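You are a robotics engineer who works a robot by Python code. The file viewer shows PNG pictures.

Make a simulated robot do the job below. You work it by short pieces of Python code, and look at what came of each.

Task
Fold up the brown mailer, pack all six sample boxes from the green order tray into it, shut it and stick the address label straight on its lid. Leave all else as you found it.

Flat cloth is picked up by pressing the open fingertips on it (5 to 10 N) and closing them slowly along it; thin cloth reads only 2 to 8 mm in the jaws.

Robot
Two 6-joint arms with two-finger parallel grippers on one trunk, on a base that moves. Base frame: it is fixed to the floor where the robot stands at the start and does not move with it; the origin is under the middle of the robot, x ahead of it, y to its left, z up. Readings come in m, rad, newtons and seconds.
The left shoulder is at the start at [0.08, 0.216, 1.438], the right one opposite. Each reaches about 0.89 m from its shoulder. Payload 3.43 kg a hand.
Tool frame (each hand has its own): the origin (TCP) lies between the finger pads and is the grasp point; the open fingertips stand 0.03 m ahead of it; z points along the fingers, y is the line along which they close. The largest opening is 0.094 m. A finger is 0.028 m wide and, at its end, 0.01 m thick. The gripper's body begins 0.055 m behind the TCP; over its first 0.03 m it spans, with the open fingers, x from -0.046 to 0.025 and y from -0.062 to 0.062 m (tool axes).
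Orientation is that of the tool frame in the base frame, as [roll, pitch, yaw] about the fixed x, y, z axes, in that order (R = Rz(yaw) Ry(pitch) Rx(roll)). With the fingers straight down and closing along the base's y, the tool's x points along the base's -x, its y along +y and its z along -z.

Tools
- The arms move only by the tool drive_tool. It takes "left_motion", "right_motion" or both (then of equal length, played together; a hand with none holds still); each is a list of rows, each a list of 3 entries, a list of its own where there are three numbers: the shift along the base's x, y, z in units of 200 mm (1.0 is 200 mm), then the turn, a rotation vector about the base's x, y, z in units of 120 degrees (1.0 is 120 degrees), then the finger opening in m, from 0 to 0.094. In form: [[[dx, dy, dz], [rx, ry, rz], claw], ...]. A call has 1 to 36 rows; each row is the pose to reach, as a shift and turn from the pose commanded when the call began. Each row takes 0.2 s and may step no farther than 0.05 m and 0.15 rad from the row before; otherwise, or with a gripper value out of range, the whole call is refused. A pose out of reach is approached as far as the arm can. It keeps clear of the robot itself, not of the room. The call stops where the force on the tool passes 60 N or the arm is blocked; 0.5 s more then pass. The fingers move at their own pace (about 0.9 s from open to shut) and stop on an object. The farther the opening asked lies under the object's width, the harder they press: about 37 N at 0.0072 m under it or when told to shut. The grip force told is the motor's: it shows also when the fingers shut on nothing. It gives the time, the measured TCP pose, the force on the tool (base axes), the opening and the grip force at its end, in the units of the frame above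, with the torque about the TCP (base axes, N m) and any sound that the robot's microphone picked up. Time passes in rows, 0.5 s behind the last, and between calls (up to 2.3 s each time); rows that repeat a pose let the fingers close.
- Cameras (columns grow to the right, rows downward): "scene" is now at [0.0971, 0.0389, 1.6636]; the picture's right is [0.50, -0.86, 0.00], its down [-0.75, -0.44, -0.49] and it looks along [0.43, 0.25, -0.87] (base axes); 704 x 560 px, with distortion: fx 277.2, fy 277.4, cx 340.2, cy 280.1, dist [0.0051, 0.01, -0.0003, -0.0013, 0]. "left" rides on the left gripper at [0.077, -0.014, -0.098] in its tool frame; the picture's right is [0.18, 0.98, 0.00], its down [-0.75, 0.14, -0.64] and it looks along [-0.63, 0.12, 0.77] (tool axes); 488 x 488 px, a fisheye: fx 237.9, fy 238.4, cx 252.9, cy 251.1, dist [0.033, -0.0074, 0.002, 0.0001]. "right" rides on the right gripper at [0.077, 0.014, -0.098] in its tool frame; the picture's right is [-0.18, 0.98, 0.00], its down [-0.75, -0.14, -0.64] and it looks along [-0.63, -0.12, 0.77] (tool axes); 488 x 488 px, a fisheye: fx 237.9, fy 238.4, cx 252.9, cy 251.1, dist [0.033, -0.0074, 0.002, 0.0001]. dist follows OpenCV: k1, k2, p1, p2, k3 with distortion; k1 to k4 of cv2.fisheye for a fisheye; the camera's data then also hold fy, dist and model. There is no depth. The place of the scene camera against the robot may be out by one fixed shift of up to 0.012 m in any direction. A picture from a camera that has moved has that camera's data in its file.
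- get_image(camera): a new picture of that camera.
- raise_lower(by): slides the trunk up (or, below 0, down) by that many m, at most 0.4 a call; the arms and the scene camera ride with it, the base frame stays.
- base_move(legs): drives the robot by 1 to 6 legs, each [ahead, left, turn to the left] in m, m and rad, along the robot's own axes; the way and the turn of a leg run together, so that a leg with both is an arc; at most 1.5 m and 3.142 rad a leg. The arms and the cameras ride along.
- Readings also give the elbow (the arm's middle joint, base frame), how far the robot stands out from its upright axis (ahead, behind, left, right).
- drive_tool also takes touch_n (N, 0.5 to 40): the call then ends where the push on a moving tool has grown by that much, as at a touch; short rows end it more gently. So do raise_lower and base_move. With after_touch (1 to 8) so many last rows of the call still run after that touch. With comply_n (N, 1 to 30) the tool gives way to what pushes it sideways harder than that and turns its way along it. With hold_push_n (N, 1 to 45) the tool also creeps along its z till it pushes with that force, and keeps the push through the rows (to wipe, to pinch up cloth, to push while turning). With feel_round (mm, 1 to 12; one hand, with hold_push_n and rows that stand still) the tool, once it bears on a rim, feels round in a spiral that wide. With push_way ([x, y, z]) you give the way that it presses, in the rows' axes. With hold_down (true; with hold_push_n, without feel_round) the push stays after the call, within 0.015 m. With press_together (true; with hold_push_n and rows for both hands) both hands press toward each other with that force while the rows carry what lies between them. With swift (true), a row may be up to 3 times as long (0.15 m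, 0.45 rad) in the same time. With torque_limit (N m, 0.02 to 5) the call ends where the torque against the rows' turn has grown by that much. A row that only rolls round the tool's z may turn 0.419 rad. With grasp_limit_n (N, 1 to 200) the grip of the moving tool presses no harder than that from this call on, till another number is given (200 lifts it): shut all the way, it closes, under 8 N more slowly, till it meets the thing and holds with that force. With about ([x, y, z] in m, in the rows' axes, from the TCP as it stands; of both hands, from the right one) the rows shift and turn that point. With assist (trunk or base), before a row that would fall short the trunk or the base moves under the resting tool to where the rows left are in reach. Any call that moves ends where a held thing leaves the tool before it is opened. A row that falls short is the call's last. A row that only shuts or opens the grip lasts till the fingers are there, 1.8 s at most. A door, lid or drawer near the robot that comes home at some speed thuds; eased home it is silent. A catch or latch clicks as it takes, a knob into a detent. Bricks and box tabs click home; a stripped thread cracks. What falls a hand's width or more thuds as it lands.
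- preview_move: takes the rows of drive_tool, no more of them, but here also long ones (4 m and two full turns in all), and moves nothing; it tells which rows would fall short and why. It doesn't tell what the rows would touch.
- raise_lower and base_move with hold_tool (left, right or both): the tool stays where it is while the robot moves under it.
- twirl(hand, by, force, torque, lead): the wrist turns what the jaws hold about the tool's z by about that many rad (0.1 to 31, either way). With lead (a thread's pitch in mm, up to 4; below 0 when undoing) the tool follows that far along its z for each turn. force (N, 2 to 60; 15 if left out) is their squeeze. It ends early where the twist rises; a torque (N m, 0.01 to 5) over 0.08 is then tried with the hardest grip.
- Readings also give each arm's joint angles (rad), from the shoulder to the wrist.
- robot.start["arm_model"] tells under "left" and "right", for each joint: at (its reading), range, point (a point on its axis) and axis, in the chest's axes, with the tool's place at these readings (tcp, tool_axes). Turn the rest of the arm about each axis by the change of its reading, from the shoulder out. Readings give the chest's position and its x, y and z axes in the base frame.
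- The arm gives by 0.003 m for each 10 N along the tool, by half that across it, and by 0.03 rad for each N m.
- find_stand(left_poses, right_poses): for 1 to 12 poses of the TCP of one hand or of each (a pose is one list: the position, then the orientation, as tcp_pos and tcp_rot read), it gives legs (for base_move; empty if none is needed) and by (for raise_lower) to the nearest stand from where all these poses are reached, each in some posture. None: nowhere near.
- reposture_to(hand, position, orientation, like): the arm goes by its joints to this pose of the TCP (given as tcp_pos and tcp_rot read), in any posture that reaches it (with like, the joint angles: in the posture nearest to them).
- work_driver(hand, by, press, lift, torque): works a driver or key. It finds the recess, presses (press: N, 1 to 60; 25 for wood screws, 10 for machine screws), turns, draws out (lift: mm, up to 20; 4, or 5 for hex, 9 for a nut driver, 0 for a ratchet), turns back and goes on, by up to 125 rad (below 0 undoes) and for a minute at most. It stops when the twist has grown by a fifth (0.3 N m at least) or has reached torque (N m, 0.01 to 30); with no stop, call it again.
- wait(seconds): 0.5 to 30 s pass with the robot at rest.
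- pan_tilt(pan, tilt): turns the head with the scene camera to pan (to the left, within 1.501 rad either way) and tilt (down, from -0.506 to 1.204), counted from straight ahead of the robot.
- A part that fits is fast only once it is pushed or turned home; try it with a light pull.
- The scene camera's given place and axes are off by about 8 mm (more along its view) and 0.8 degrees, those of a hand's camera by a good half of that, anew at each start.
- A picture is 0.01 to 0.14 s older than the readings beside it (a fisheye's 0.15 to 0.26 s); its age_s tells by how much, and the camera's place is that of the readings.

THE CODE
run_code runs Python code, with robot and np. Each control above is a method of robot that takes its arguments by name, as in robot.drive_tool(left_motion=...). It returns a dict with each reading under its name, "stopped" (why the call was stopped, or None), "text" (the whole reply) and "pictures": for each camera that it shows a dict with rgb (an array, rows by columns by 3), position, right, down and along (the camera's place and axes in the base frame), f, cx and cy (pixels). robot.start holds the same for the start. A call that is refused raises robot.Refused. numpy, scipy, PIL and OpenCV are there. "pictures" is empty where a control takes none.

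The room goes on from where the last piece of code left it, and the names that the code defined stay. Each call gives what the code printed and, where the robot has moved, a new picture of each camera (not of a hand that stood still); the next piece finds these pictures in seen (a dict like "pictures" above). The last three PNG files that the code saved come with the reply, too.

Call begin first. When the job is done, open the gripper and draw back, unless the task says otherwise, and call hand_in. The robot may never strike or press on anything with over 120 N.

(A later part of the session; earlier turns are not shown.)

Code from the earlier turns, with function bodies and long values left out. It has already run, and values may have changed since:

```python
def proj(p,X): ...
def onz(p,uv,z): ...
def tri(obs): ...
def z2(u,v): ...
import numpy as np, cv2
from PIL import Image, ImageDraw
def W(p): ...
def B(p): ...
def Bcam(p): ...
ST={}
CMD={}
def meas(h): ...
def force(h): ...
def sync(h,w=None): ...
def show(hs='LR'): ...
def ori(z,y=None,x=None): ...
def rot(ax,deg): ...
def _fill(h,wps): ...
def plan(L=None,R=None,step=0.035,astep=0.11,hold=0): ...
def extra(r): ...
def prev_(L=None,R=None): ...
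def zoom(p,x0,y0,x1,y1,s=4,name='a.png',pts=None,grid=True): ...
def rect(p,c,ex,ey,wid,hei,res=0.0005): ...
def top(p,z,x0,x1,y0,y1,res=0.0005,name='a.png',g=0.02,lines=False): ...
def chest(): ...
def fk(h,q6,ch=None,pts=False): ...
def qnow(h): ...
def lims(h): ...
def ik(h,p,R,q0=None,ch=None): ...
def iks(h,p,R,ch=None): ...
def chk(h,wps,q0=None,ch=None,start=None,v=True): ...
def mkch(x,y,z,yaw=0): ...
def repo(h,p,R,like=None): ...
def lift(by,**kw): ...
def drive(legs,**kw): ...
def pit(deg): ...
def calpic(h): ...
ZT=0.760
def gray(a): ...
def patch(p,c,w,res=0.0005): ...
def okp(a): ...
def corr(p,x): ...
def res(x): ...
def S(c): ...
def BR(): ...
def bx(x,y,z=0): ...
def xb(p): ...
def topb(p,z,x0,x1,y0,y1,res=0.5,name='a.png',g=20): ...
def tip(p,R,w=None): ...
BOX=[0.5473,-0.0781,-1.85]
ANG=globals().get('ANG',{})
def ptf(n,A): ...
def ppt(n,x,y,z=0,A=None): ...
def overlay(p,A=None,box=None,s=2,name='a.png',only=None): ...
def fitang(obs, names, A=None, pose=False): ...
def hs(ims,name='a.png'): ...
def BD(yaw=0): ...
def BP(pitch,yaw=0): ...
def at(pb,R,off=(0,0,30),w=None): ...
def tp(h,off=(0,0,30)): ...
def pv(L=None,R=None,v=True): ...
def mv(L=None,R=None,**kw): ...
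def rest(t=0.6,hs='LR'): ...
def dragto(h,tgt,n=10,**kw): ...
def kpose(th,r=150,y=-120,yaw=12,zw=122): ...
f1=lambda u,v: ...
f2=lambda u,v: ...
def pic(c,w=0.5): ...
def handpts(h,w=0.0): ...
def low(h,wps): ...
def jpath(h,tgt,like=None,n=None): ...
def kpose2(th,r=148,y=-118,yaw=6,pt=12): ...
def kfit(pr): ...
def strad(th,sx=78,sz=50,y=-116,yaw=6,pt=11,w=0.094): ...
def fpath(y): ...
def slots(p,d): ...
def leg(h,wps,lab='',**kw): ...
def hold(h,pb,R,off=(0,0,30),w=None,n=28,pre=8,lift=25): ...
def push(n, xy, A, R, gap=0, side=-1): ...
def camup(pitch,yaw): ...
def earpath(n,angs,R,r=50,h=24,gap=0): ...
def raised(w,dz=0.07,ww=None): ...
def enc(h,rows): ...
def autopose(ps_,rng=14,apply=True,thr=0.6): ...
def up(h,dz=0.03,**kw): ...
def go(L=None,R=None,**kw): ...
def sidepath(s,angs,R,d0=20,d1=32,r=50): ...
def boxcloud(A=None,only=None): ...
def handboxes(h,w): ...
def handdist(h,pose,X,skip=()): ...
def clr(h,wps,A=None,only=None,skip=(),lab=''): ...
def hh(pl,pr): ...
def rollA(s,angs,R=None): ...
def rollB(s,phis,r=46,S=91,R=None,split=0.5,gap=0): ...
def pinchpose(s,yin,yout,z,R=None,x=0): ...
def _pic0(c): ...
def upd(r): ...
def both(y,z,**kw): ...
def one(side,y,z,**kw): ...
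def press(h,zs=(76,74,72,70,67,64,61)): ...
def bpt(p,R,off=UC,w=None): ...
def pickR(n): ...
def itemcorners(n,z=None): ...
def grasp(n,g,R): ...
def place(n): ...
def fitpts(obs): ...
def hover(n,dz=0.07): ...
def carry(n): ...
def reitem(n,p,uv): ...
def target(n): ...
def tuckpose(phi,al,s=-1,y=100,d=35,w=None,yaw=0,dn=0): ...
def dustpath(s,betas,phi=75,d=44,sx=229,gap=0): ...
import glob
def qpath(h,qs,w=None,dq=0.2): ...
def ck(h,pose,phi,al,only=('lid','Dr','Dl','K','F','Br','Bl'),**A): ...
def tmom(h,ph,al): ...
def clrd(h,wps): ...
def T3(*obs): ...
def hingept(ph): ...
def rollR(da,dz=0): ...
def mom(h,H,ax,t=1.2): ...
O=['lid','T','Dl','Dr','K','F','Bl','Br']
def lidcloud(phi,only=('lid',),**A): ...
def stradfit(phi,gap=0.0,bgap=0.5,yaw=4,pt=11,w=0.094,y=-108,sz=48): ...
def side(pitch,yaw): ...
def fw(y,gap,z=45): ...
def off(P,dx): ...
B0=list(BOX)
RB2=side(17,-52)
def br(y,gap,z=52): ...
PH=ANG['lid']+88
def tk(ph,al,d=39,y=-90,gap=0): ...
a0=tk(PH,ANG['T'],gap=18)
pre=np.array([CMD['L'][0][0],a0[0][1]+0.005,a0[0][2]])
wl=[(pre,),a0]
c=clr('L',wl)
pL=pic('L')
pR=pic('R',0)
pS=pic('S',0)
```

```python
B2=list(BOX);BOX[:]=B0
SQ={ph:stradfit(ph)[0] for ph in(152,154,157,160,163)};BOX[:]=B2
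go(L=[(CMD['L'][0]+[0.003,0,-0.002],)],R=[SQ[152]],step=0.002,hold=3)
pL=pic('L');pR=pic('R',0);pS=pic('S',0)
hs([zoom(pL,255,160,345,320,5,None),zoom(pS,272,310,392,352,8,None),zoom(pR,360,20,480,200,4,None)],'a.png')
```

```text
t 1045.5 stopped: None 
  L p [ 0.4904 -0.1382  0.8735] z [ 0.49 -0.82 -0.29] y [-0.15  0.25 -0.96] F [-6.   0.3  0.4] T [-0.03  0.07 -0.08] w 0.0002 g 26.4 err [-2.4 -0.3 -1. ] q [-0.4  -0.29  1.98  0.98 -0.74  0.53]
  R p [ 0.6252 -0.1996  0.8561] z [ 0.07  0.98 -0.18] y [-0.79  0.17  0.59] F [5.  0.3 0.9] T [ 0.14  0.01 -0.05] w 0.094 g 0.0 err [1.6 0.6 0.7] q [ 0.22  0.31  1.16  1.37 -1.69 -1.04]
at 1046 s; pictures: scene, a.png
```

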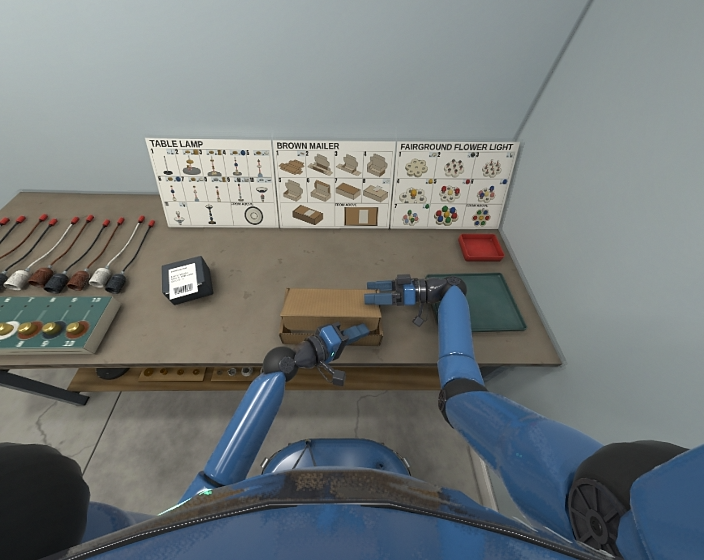

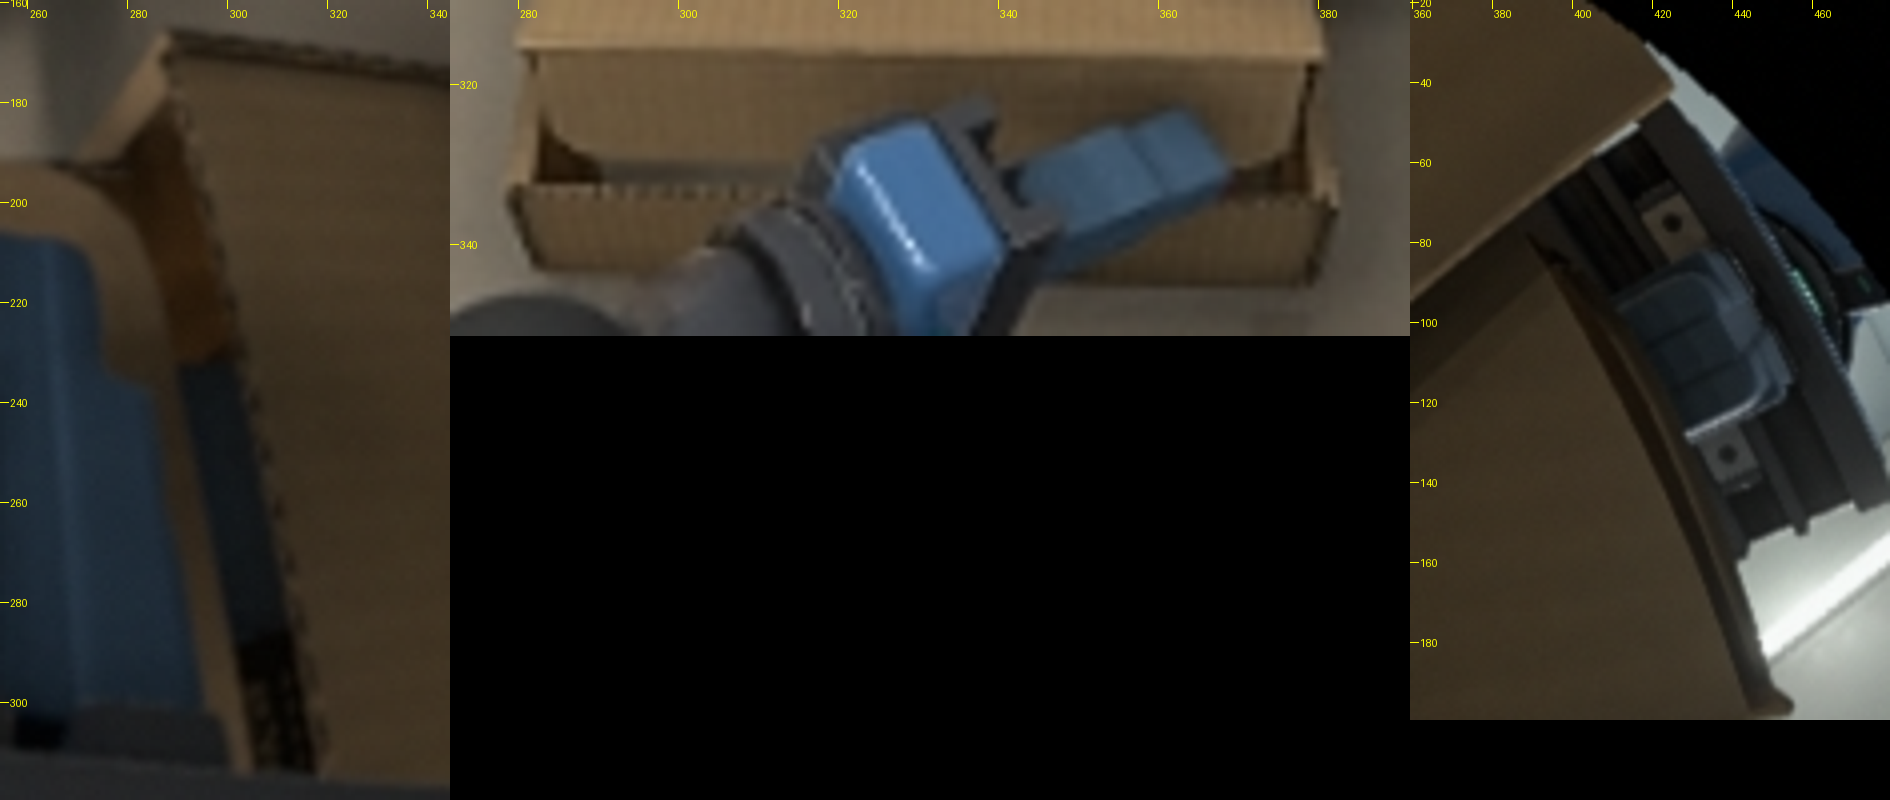

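```python
pl=CMD['L'][0].copy()
go(L=[(pl+[-0.0015,0,-0.005],),(pl+[-0.004,0,-0.011],)],R=[SQ[154],SQ[157]],step=0.003,astep=0.03,hold=3)
pL=pic('L');pR=pic('R',0);pS=pic('S',0)
hs([zoom(pL,255,140,345,320,5,None),zoom(pS,272,310,392,352,8,None),zoom(pR,360,20,480,200,4,None)],'a.png');print(tp('L'))
```

```text
t 1047.7 stopped: None 
  L p [ 0.4868 -0.1386  0.8637] z [ 0.49 -0.82 -0.29] y [-0.15  0.25 -0.96] F [-4.4  0.3  0. ] T [ 0.03  0.03 -0.1 ] w 0.0002 g 25.6 err [-2.  -0.7  0.2] q [-0.41 -0.3   1.95  1.01 -0.72  0.49]
  R p [ 0.6225 -0.2017  0.8538] z [ 0.07  0.98 -0.19] y [-0.83  0.16  0.54] F [5.6 1.  2.2] T [ 0.06  0.04 -0.06] w 0.094 g 0.0 err [ 1.7 -1.3  0.8] q [ 0.22  0.31  1.17  1.37 -1.69 -1.11]
[-71.5 -90.8  95.1]
at 1048 s; pictures: scene, right, left, a.png
```

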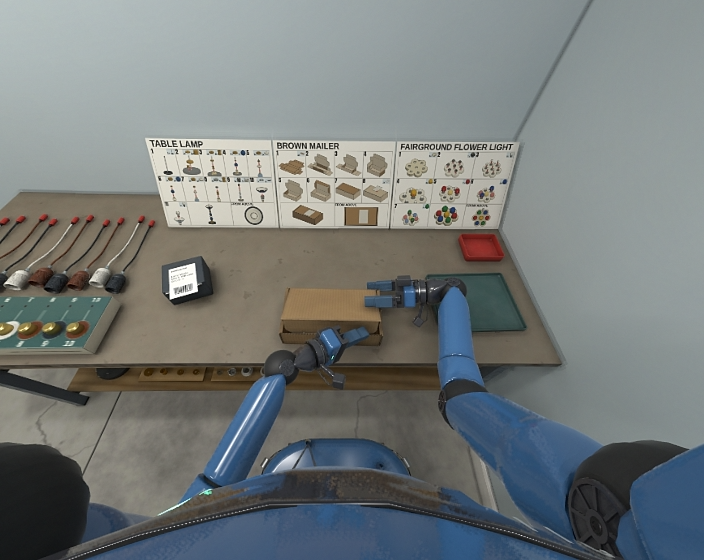

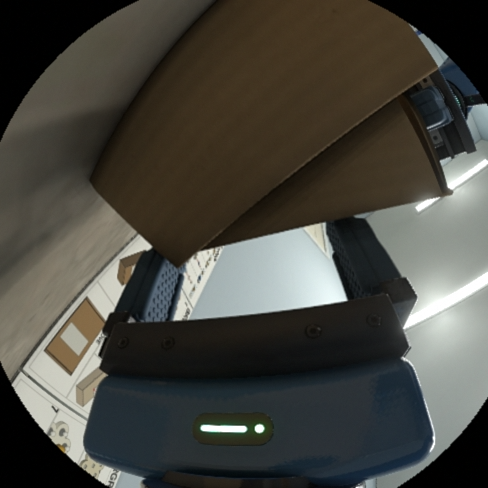

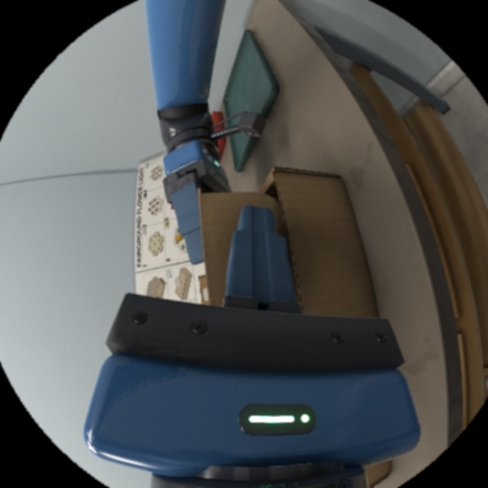

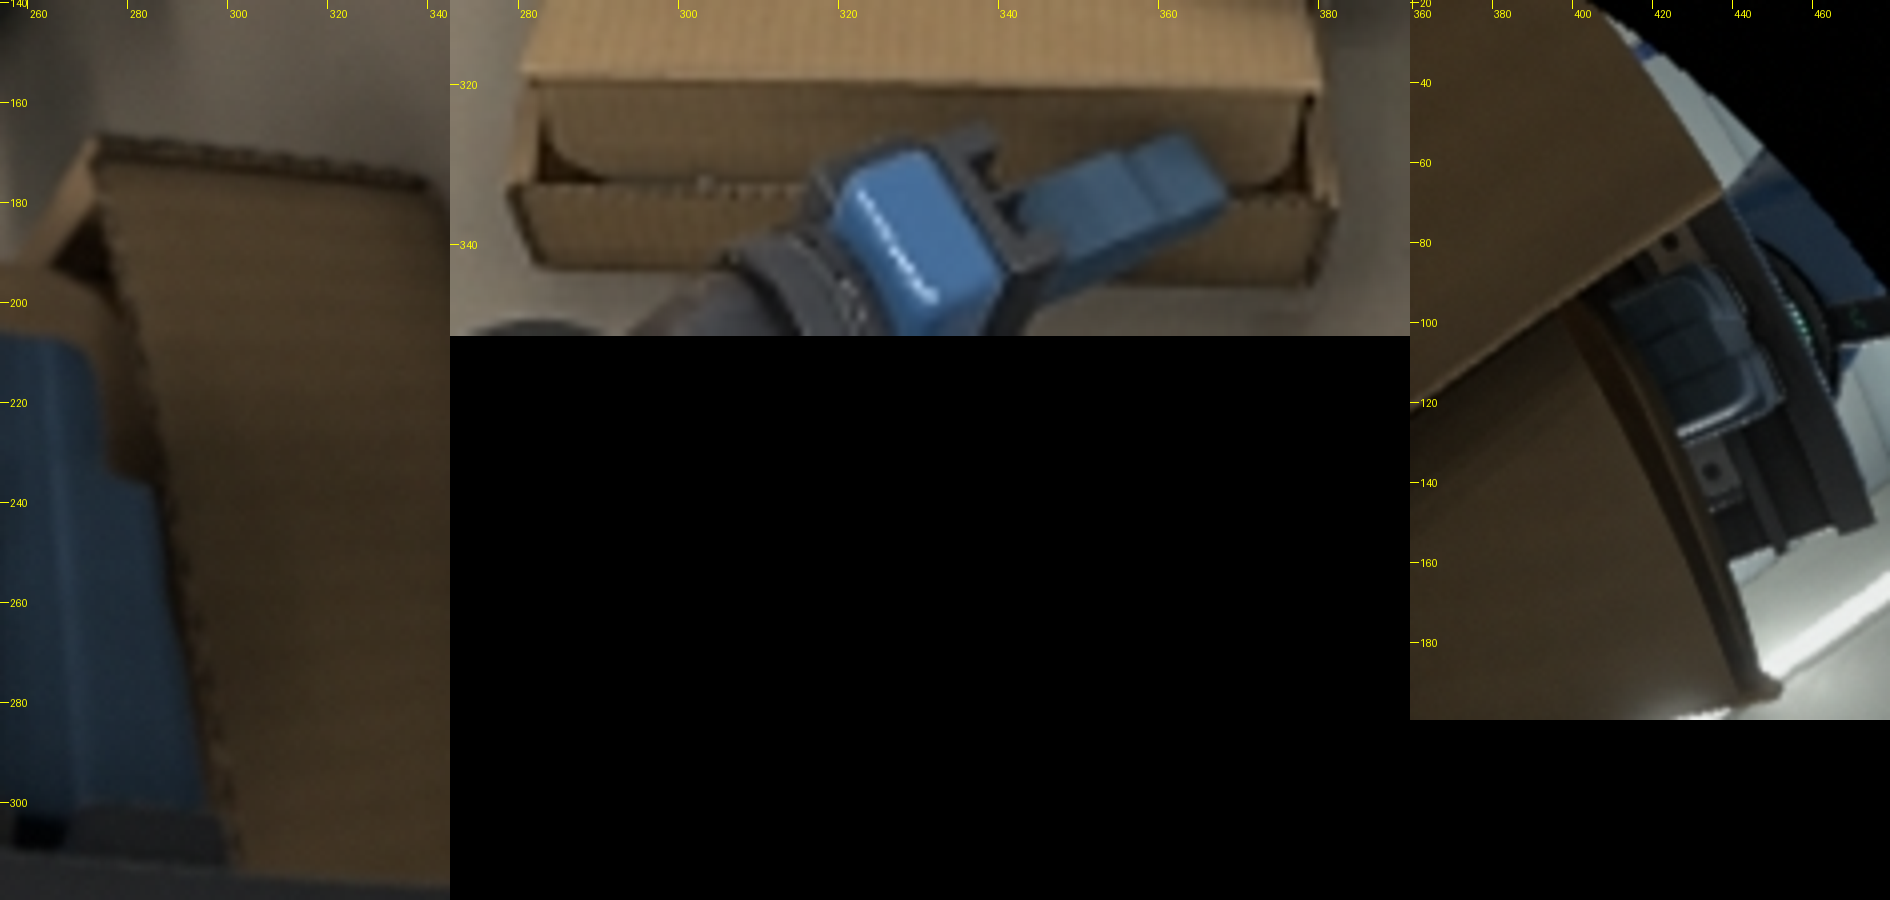

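```python
print([round((P[0]+handpts('R',0.094)@P[1].T)[:,2].min()-ZT,3) for P in SQ.values()])
pl=CMD['L'][0].copy()
go(L=[(pl+[-0.003,0,-0.004],),(pl+[-0.007,0,-0.005],)],R=[SQ[160],SQ[163]],step=0.003,astep=0.03,hold=3)
go(L=[(pl+[-0.05,0.01,0.01],)],step=0.01,hold=2)
pL=pic('L');pR=pic('R',0);pS=pic('S',0)
hs([zoom(pL,160,140,345,320,4,None),zoom(pS,272,280,392,352,8,None)],'a.png');show()
```

```text
[np.float64(0.028), np.float64(0.026), np.float64(0.022), np.float64(0.018), np.float64(0.014)]
t 1049.7 stopped: None 
  L p [ 0.481  -0.1381  0.8591] z [ 0.49 -0.82 -0.29] y [-0.15  0.25 -0.96] F [-1.   0.5  0.7] T [ 0.   -0.02 -0.01] w 0.0002 g 26.1 err [-0.8 -0.2  0.6] q [-0.42 -0.32  1.94  1.02 -0.69  0.48]
  R p [ 0.6177 -0.2005  0.8516] z [ 0.07  0.98 -0.18] y [-0.88  0.15  0.46] F [2.1 0.1 3.4] T [ 0.07  0.1  -0.08] w 0.094 g 0.1 err [0.3 0.3 2.1] q [ 0.22  0.3   1.16  1.37 -1.69 -1.22]
t 1051.2 stopped: None 
  L p [ 0.4379 -0.1294  0.8731] z [ 0.49 -0.82 -0.29] y [-0.15  0.25 -0.96] F [-0.1 -0.3 -0.5] T [-0.03  0.    0.01] w 0.0002 g 26.2 err [-0.9 -1.5 -0.4] q [-0.46 -0.44  2.08  0.98 -0.66  0.53]
t 1051.7 stopped: None 
  L p [ 0.438  -0.1294  0.8731] z [ 0.49 -0.82 -0.29] y [-0.15  0.25 -0.96] F [ 0.2 -0.2  0.9] T [-0.    0.02  0.01] w 0.0002 g 25.8 err [-0.8 -1.5 -0.4] q [-0.46 -0.44  2.08  0.98 -0.66  0.52]
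  R p [ 0.6173 -0.2006  0.8514] z [ 0.07  0.98 -0.18] y [-0.88  0.15  0.46] F [2.  0.6 3.7] T [ 0.07  0.1  -0.07] w 0.094 g 0.1 err [-0.   0.3  1.9] q [ 0.22  0.3   1.16  1.37 -1.69 -1.22]
at 1052 s; pictures: scene, right, left, a.png
```

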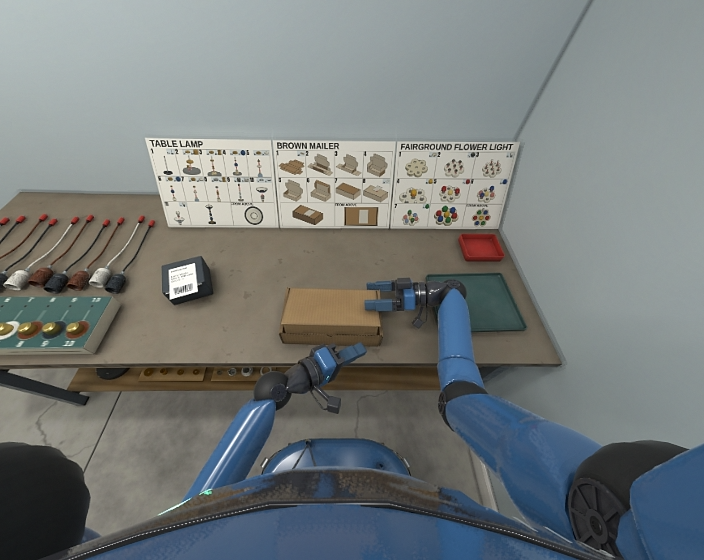

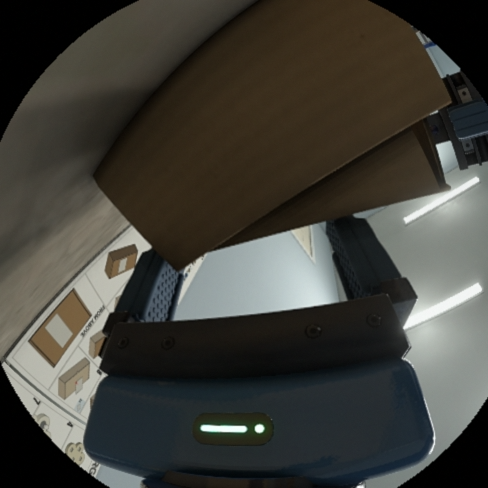

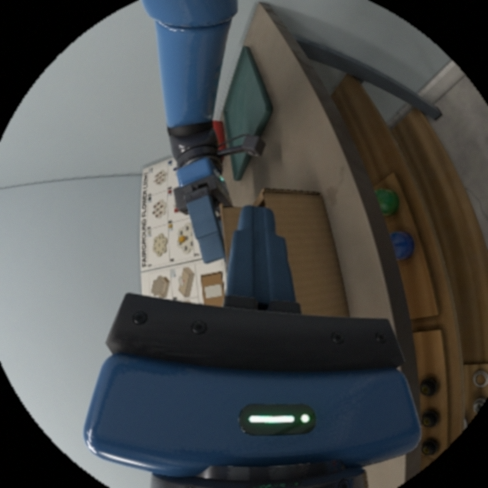

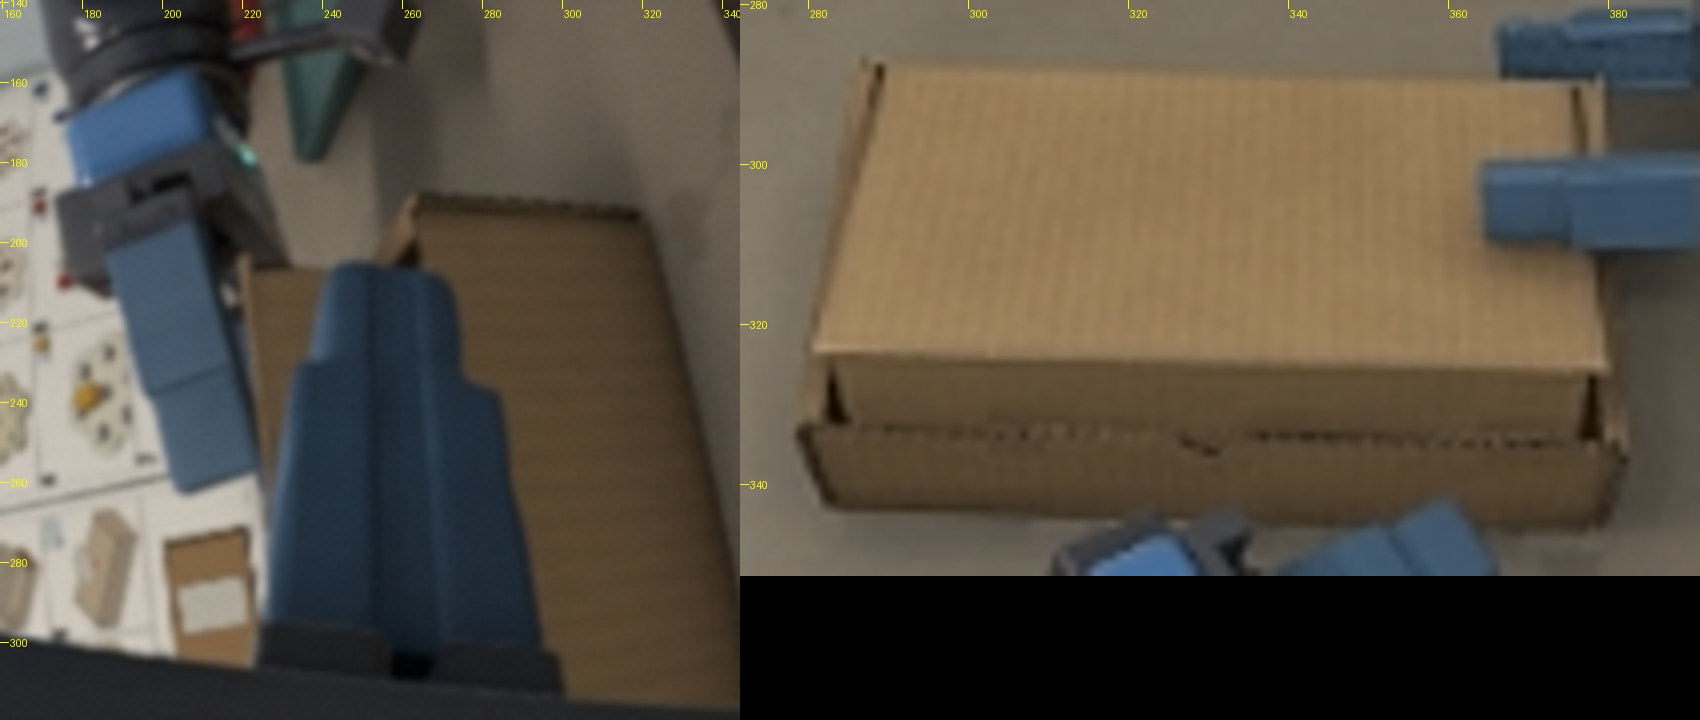

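```python
fitpts([(pS,(-76,140,70),(278.3,332.5)),(pS,(-76,-140,70),(382.7,335.7)),(pS,(-75,140,1),(282.5,343)),(pS,(-75,-140,1),(380,345.3)),(pS,(77,138,69),(286.7,287.3)),(pS,(77,-138,69),(379,289.3)),(pL,(-76,-141,70),(263,188.5)),(pL,(-75,-141,1),(320,191)),(pR,(76,-141,1),(93,177)),(pR,(77,-141,69),(180,272))])
ANG.update(lid=162-88,T=98)
RP=side(55,-60)
def lp(ph,gap=0,r=122,y=0):
    t=push('lid',(141+r,y),dict(lid=ph-88),RP,gap=gap);return (t[0],t[1],0.0)
w1=(CMD['L'][0]+[0.0,0.05,0.07],);wl=[w1,lp(162,25),lp(162,6)];c=clr('L',wl);chk('L',wl+[lp(170),lp(180)]);print(hh(lp(162,6),CMD['R']))
if c>4 and pv(L=wl+[lp(170),lp(180)]):
    go(L=wl,quiet=True)
    for ph in(166,170,173,176,178,180):
        leg('L',[lp(ph)],str(ph),step=0.004);print('    ',tp('L'),[l for l in ST['r']['text'].split('\n') if 'heard' in l or 'sound' in l])
        if force('L')[2]>10: break
    pL=pic('L');pR=pic('R',0);pS=pic('S',0)
    hs([zoom(pR,60,0,488,300,2.2,None),zoom(pS,272,280,392,352,7,None)],'a.png')
```

```text
BOX [ 0.5768 -0.073  -0.9844] shift [ 2.8  0.2 -0.4] res [-0.8  2.1 -0.4  0.5 -0.9  1.4 -1.   0.5 -1.2 -0.1 -1.3 -0.6  2.1 -0.8  3.4  1.1 -2.4 -0.9 -4.4 -2.2]
  clr  L 7.4 tip+ lid row 22 / 23 | over bench minz 101
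L maxerr 0.0000 at 9 / 10 qmin [-0.37 -0.48  2.07  0.43 -1.75  0.53] qmax [-0.19  0.05  2.33  1.   -0.78  0.93] end [-0.26 -0.07  2.07  0.43 -1.55  0.85] elbow minz 0.929 maxdq 0.2
(85.6, 'tip-')
  preview: every row is in reach
166 F [1.4 0.  1.4] err [ 0.1 -1.3  1.4] other F [ 0.5 -0.2 -0.6]
     [-39.4  -1.4 109. ] []
170 F [ 1.3 -1.3  1.2] err [ 1.  -2.4  1.1] other F [-0.4  0.8 -0.1]
     [-41.1  -2.5  99.5] []
173 F [ 1.2 -0.8  1.5] err [-0.3 -1.3  0.8] other F [-0.7 -0.6 -0.8]
     [-43.9  -1.4  92.2] []
176 F [ 1.9 -0.2  0.9] err [-0.  -1.1  0.1] other F [-0.1  0.2  0.2]
     [-44.9  -1.2  84.4] []
178 F [1.8 1.1 0.8] err [-0.2 -1.9  1. ] other F [-0.2  0.1  0.1]
     [-45.5  -2.   80.5] []
180 F [-0.1  0.5  1.2] err [-0.4 -0.8  1.5] other F [-0.1 -0.3  0.3]
     [-46.1  -0.9  76.1] []
at 1062 s; pictures: scene, left, a.png
```

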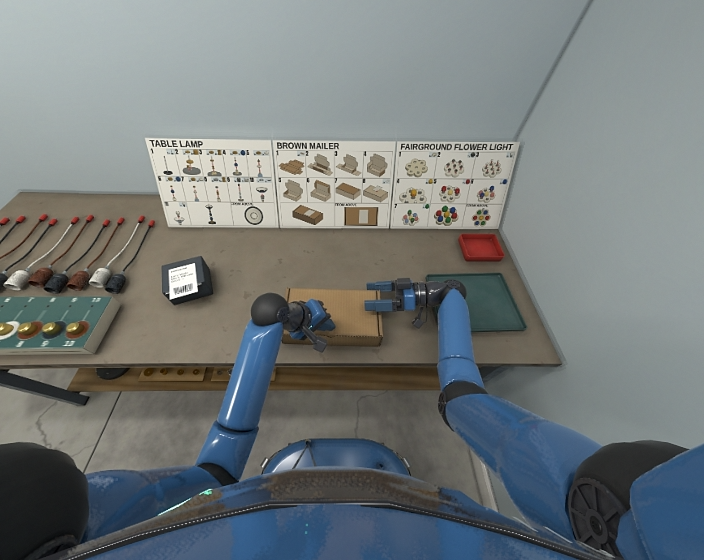

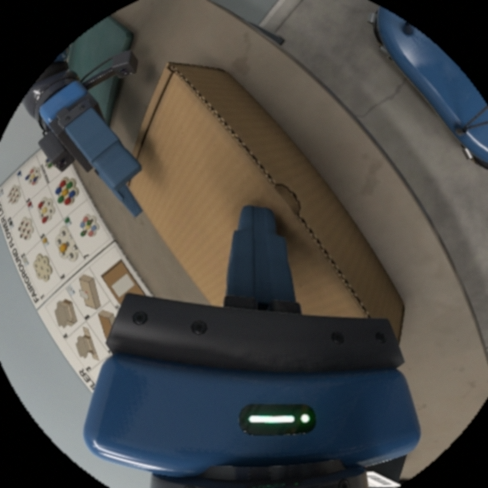

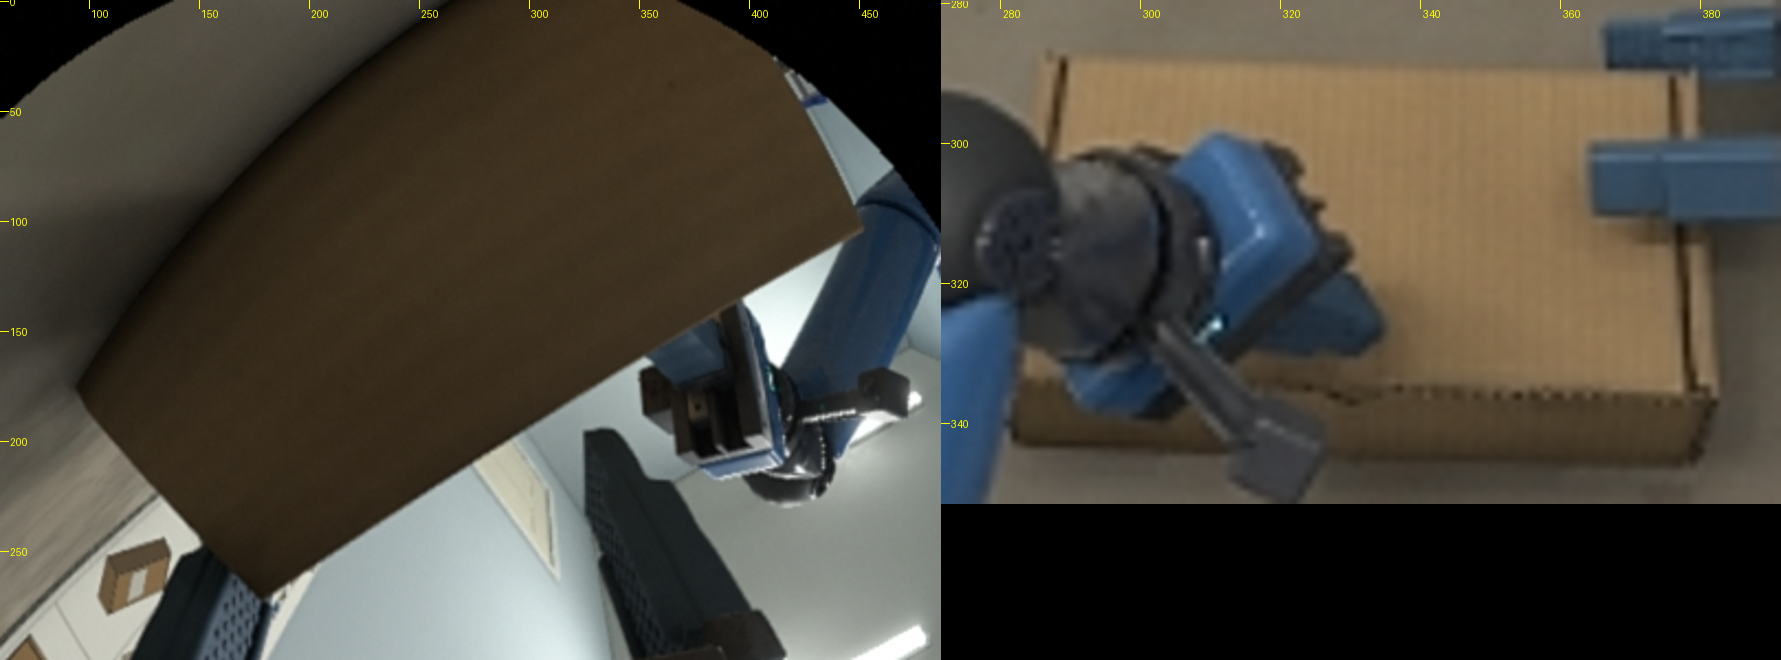

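```python
def snd(): return [l for l in ST['r']['text'].split('\n') if 'heard' in l or 'sound' in l]
for k in range(6):
    go(L=[(CMD['L'][0]+[0,0,-0.002],)],hold=3,quiet=True);print(tp('L'),force('L').round(1),snd())
    if force('L')[2]>5: break
rest(1.0,'L')
go(L=[(CMD['L'][0]+[0,0,0.012],)],step=0.003,quiet=True);print(force('L').round(1),snd())
go(L=[(CMD['L'][0]+[-0.01,0,0.035],)],step=0.01,quiet=True);print(force('L').round(1),snd())
rest(2.0,'')
pL=pic('L');pR=pic('R',0);pS=pic('S',0)
hs([zoom(pR,60,0,488,300,2.2,None),zoom(pL,120,40,420,340,2.5,None)],'a.png')
```

```text
[-46.7  -2.2  73.7] [ 0.1 -0.1  0.4] []
[-45.9  -1.4  72.6] [ 0.1 -0.2  2.7] []
[-45.9  -1.4  72.2] [ 0.  -0.4  5.1] []
t 1065.7 stopped: None 
  L p [ 0.5225 -0.0584  0.8566] z [ 0.28 -0.51 -0.81] y [-0.4   0.71 -0.58] F [-0.5 -0.6  4.9] T [-0.03 -0.03  0.01] w 0.0002 g 26.3 err [-0.3 -1.2  3.4] q [-0.26 -0.07  2.06  0.43 -1.53  0.85]
[ 0.   0.5 -0.1] []
[-0.2 -0.4 -0.2] []
at 1071 s; pictures: scene, left, a.png
```

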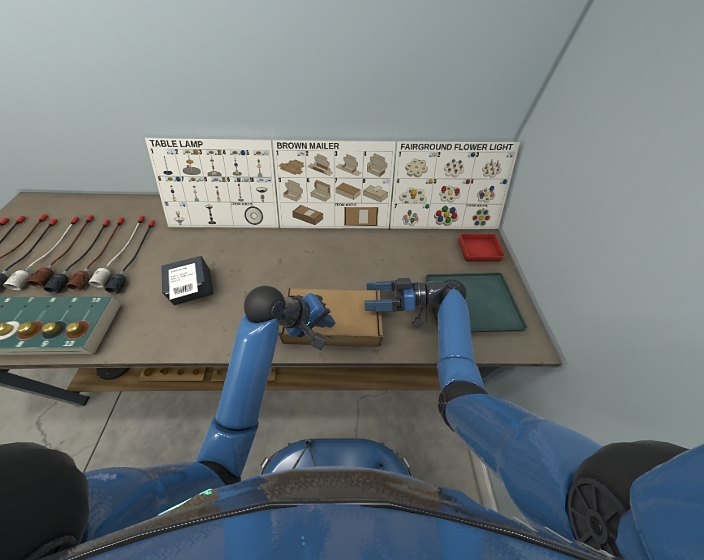

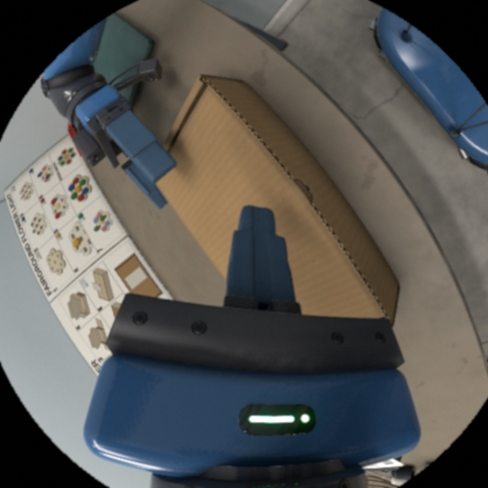

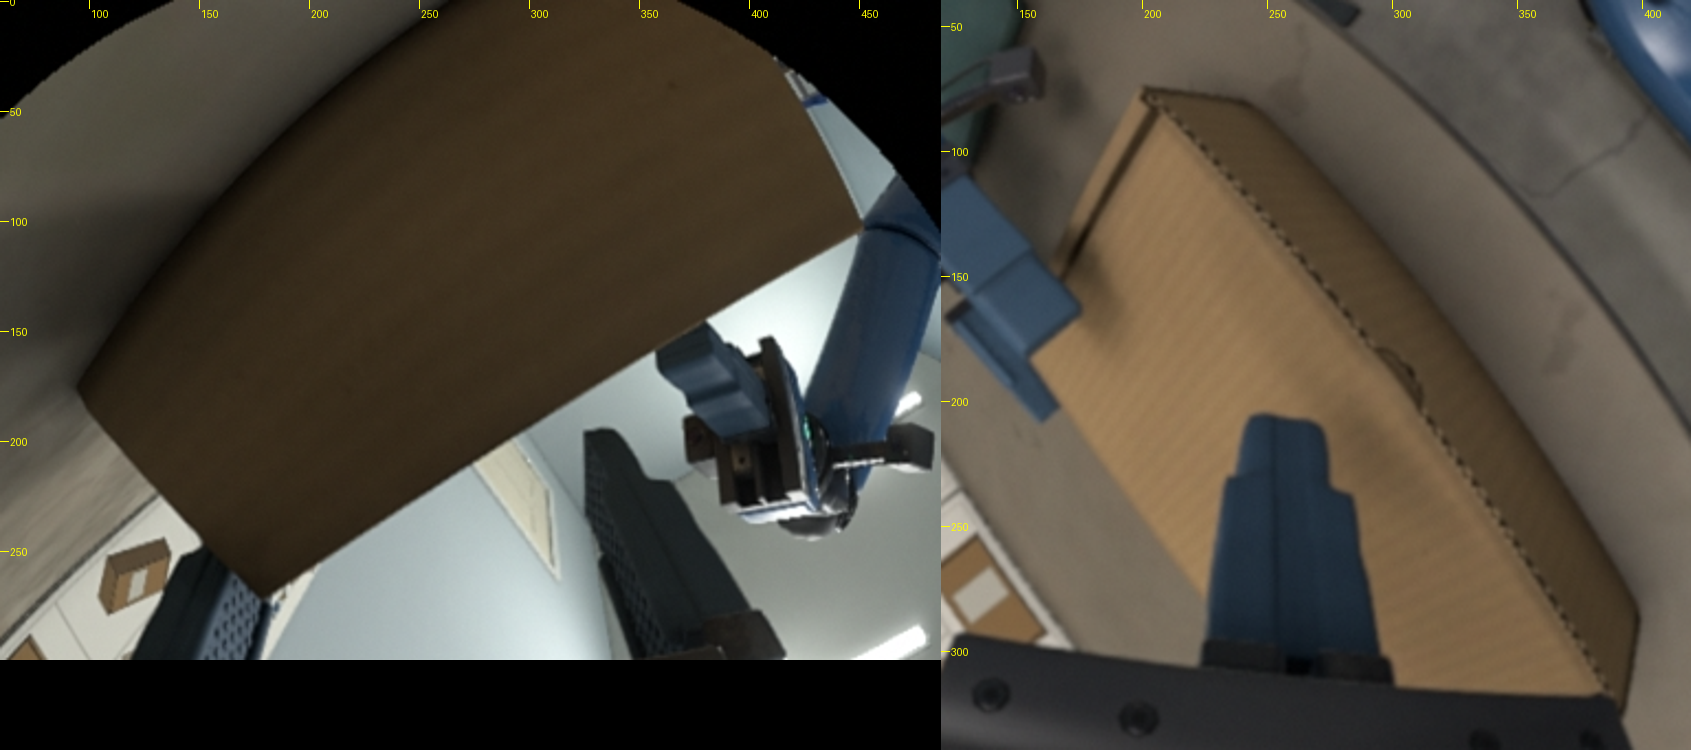

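```python
ANG.update(lid=92,T=88)
pr=CMD['R'][0].copy()
wr=[(pr+[0.006,0,0.003],),(pr+[0.008,0,0.07],),(pr+[0.0,-0.08,0.12],)];clr('R',wr[1:])
mv(R=wr,step=0.02,quiet=True)
look=(np.array([0.535,0.30,0.93]),rot('z',20)@camup(50,0),0.06)
for nm,Rr in(('camup50',rot('z',20)@pit(50)@rot('z',180)),('camup30',rot('z',20)@pit(30)@rot('z',180)),('side',rot('z',20)@pit(45)@rot('z',-90)),('side+',rot('z',20)@pit(45)@rot('z',90))):
    print(nm,[q.round(2).tolist() for q in iks('L',look[0],Rr)])
print(qnow('L'))
```

```text
clr  R 2.3 f- K row 0 / 18 | over bench minz 23
camup50 []
camup30 [[0.5, -0.29, 2.28, 0.16, -0.96, 2.98]]
side [[0.48, -0.14, 2.3, 0.09, -1.38, 1.46]]
side+ [[0.48, -0.14, 2.3, 0.09, -1.38, -1.68]]
[-0.269 -0.047  2.183  0.428 -1.669  0.922]
at 1073 s; pictures: scene, right
```

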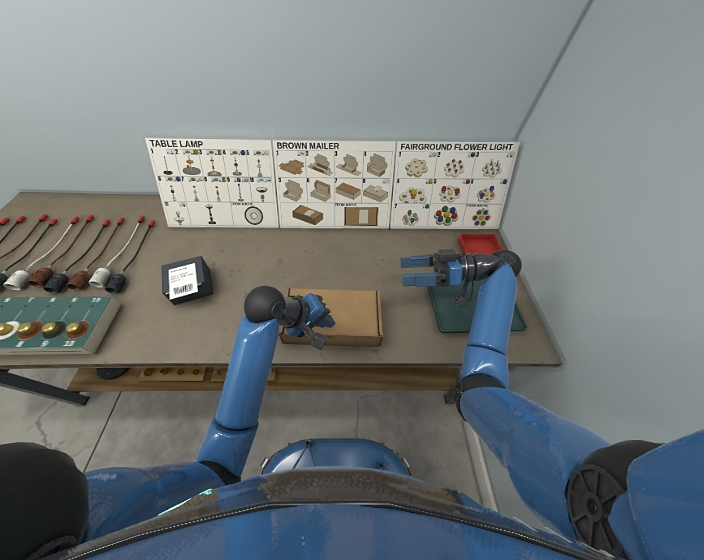

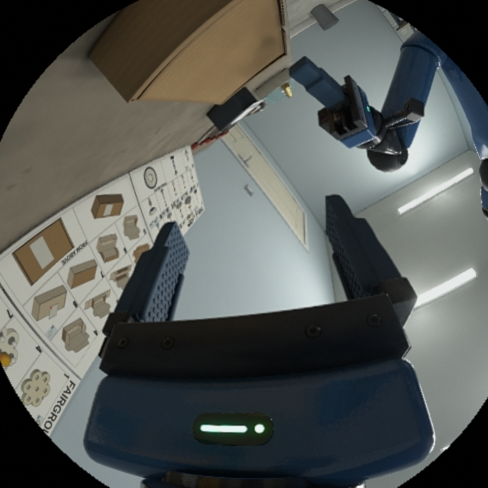

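```python
def ypr(yaw,pitch,roll): return rot('z',yaw)@pit(pitch)@rot('z',roll)
Ra=ypr(10,65,-90)
wl=[(CMD['L'][0]+[0,0.03,0.05],None,0.0),(np.array([0.56,0.20,0.95]),ypr(-20,62,-90),0.09),(np.array([0.64,0.40,0.945]),Ra,0.09)]
clrd('L',wl);chk('L',wl)
mv(L=wl,hold=2);pA=pic('L');Image.fromarray(pA['rgb']).resize((976,976),Image.BICUBIC).save('a.png');print(pA['position'])
```

```text
dispenser clr 45
L maxerr 0.0000 at 3 / 14 qmin [-0.22 -0.02  1.72  0.17 -1.93  0.92] qmax [ 0.58  0.45  2.32  0.49 -1.76  1.23] end [ 0.58  0.45  1.72  0.17 -1.76  1.23] elbow minz 0.93 maxdq 0.11
t 1076.9 stopped: None 
  L p [0.6402 0.397  0.9464] z [ 0.42  0.07 -0.91] y [-0.89 -0.16 -0.42] F [-0.8 -1.7 -0.2] T [0. 0. 0.] w 0.0898 g 0.1 err [ 0.2 -3.   1.4] q [ 0.58  0.44  1.73  0.17 -1.76  1.24]
[0.6266 0.309  1.042 ]
at 1077 s; pictures: scene, left, a.png
```

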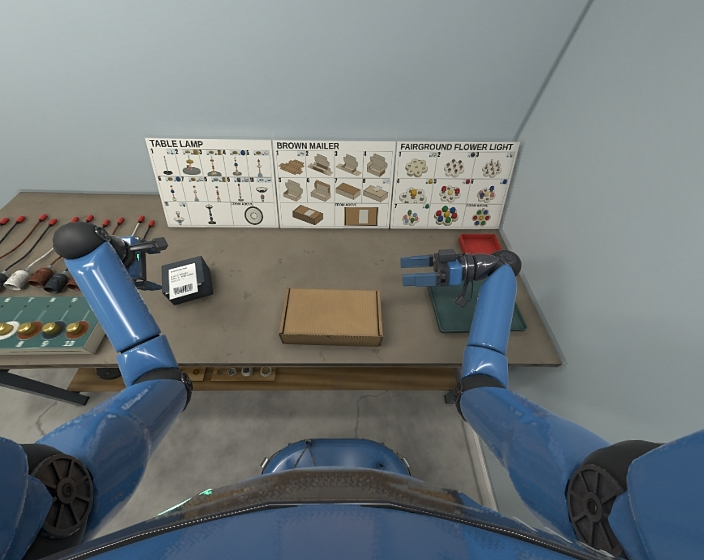

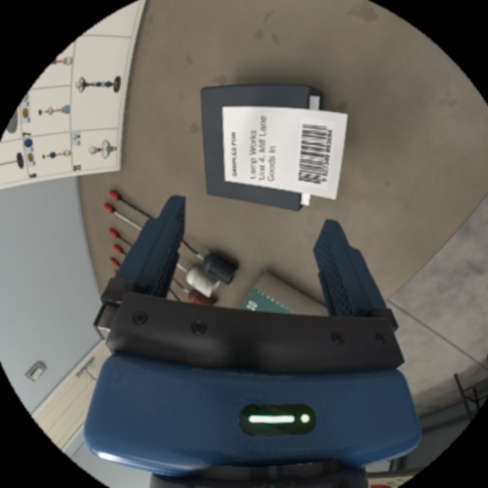

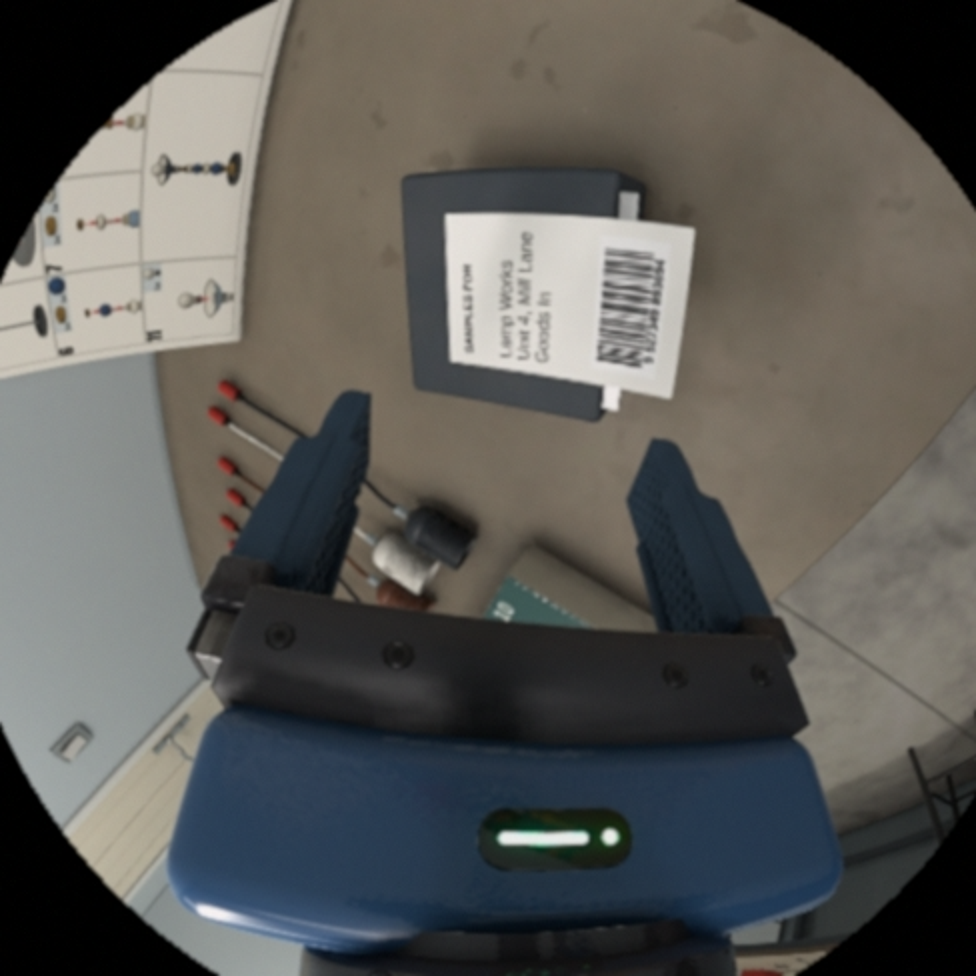

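```python
Rb=ypr(25,25,-90)
wl=[(np.array([0.54,0.30,0.96]),ypr(20,50,-90),0.09),(np.array([0.525,0.28,0.875]),Rb,0.06)]
clrd('L',wl);chk('L',wl)
mv(L=wl,hold=2);pB=pic('L');print(pB['position'])
hs([zoom(pA,190,70,360,220,5.5,None),Image.fromarray(pB['rgb']).resize((830,830),Image.BICUBIC)],'a.png')
```

```text
dispenser clr 46
L maxerr 0.0000 at 0 / 7 qmin [ 0.36 -0.4   1.9  -0.12 -1.75  1.29] qmax [ 0.56  0.33  2.33  0.16 -0.61  1.7 ] end [ 0.36 -0.4   2.14 -0.12 -0.61  1.7 ] elbow minz 0.93 maxdq 0.34
t 1079.8 stopped: None 
  L p [0.5234 0.2782 0.8768] z [ 0.82  0.38 -0.42] y [-0.38 -0.18 -0.91] F [ 0.5 -0.2  0.1] T [0.02 0.01 0.  ] w 0.0597 g 0.0 err [-1.6 -1.8  1.8] q [ 0.35 -0.41  2.14 -0.13 -0.61  1.71]
[0.484  0.1663 0.9317]
at 1080 s; pictures: scene, left, a.png
```

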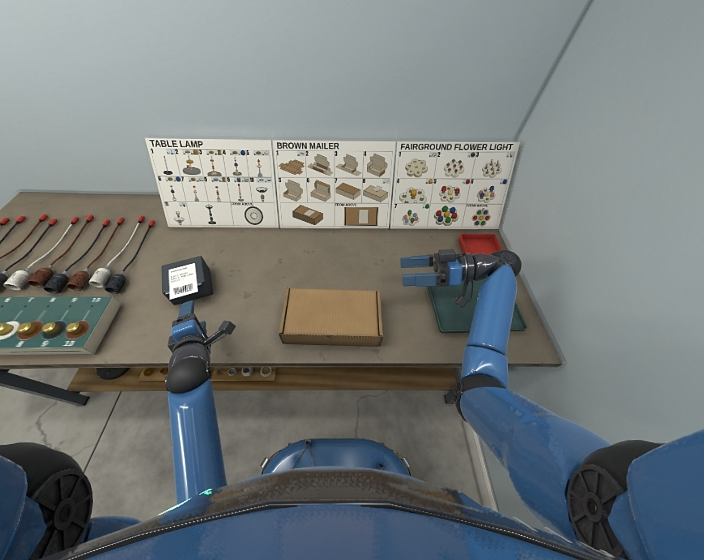

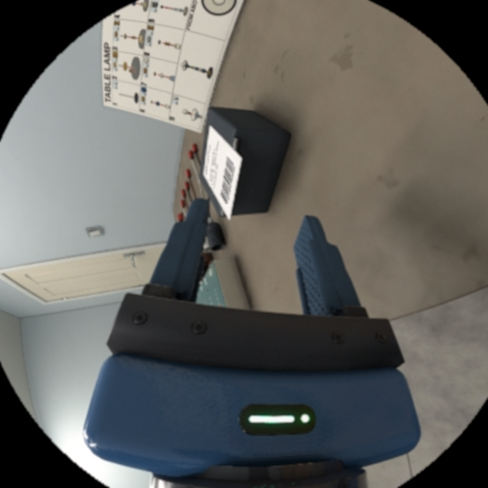

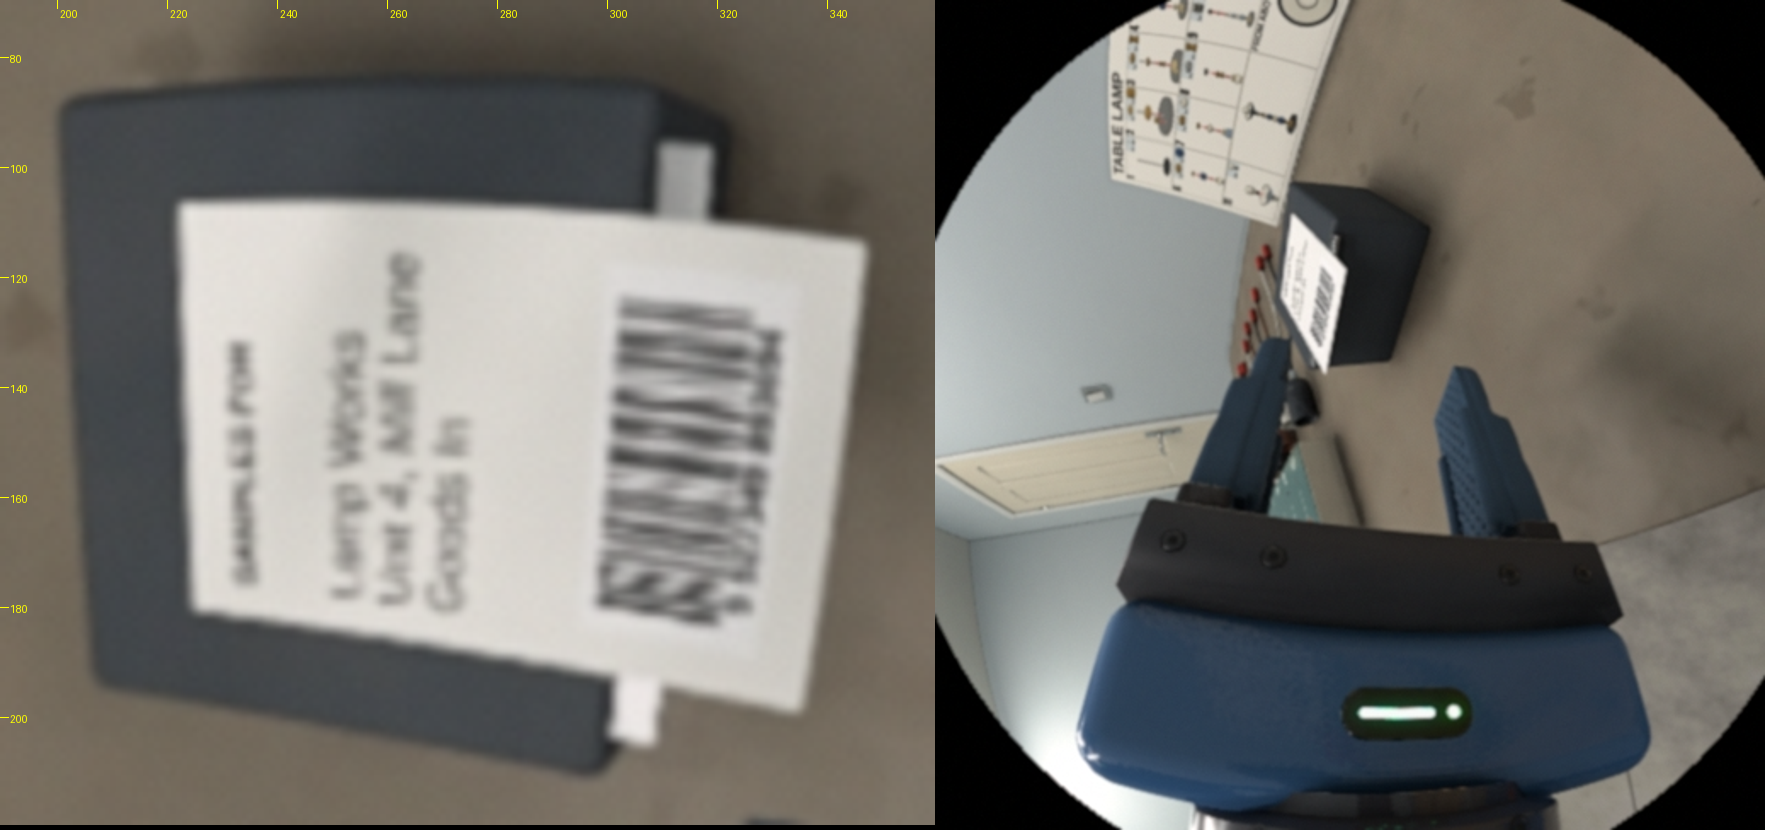

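```python
zoom(pB,190,95,300,230,8,'a.png')
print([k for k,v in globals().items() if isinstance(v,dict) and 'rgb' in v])
print(sorted(glob.glob('*.png')))
```

```text
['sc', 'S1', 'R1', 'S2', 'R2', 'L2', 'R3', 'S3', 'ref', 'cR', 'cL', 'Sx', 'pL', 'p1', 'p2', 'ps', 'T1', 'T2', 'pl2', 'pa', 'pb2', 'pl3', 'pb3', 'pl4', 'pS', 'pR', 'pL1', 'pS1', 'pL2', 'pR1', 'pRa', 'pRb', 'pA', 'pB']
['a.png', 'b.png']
at 1080 s; pictures: a.png
```

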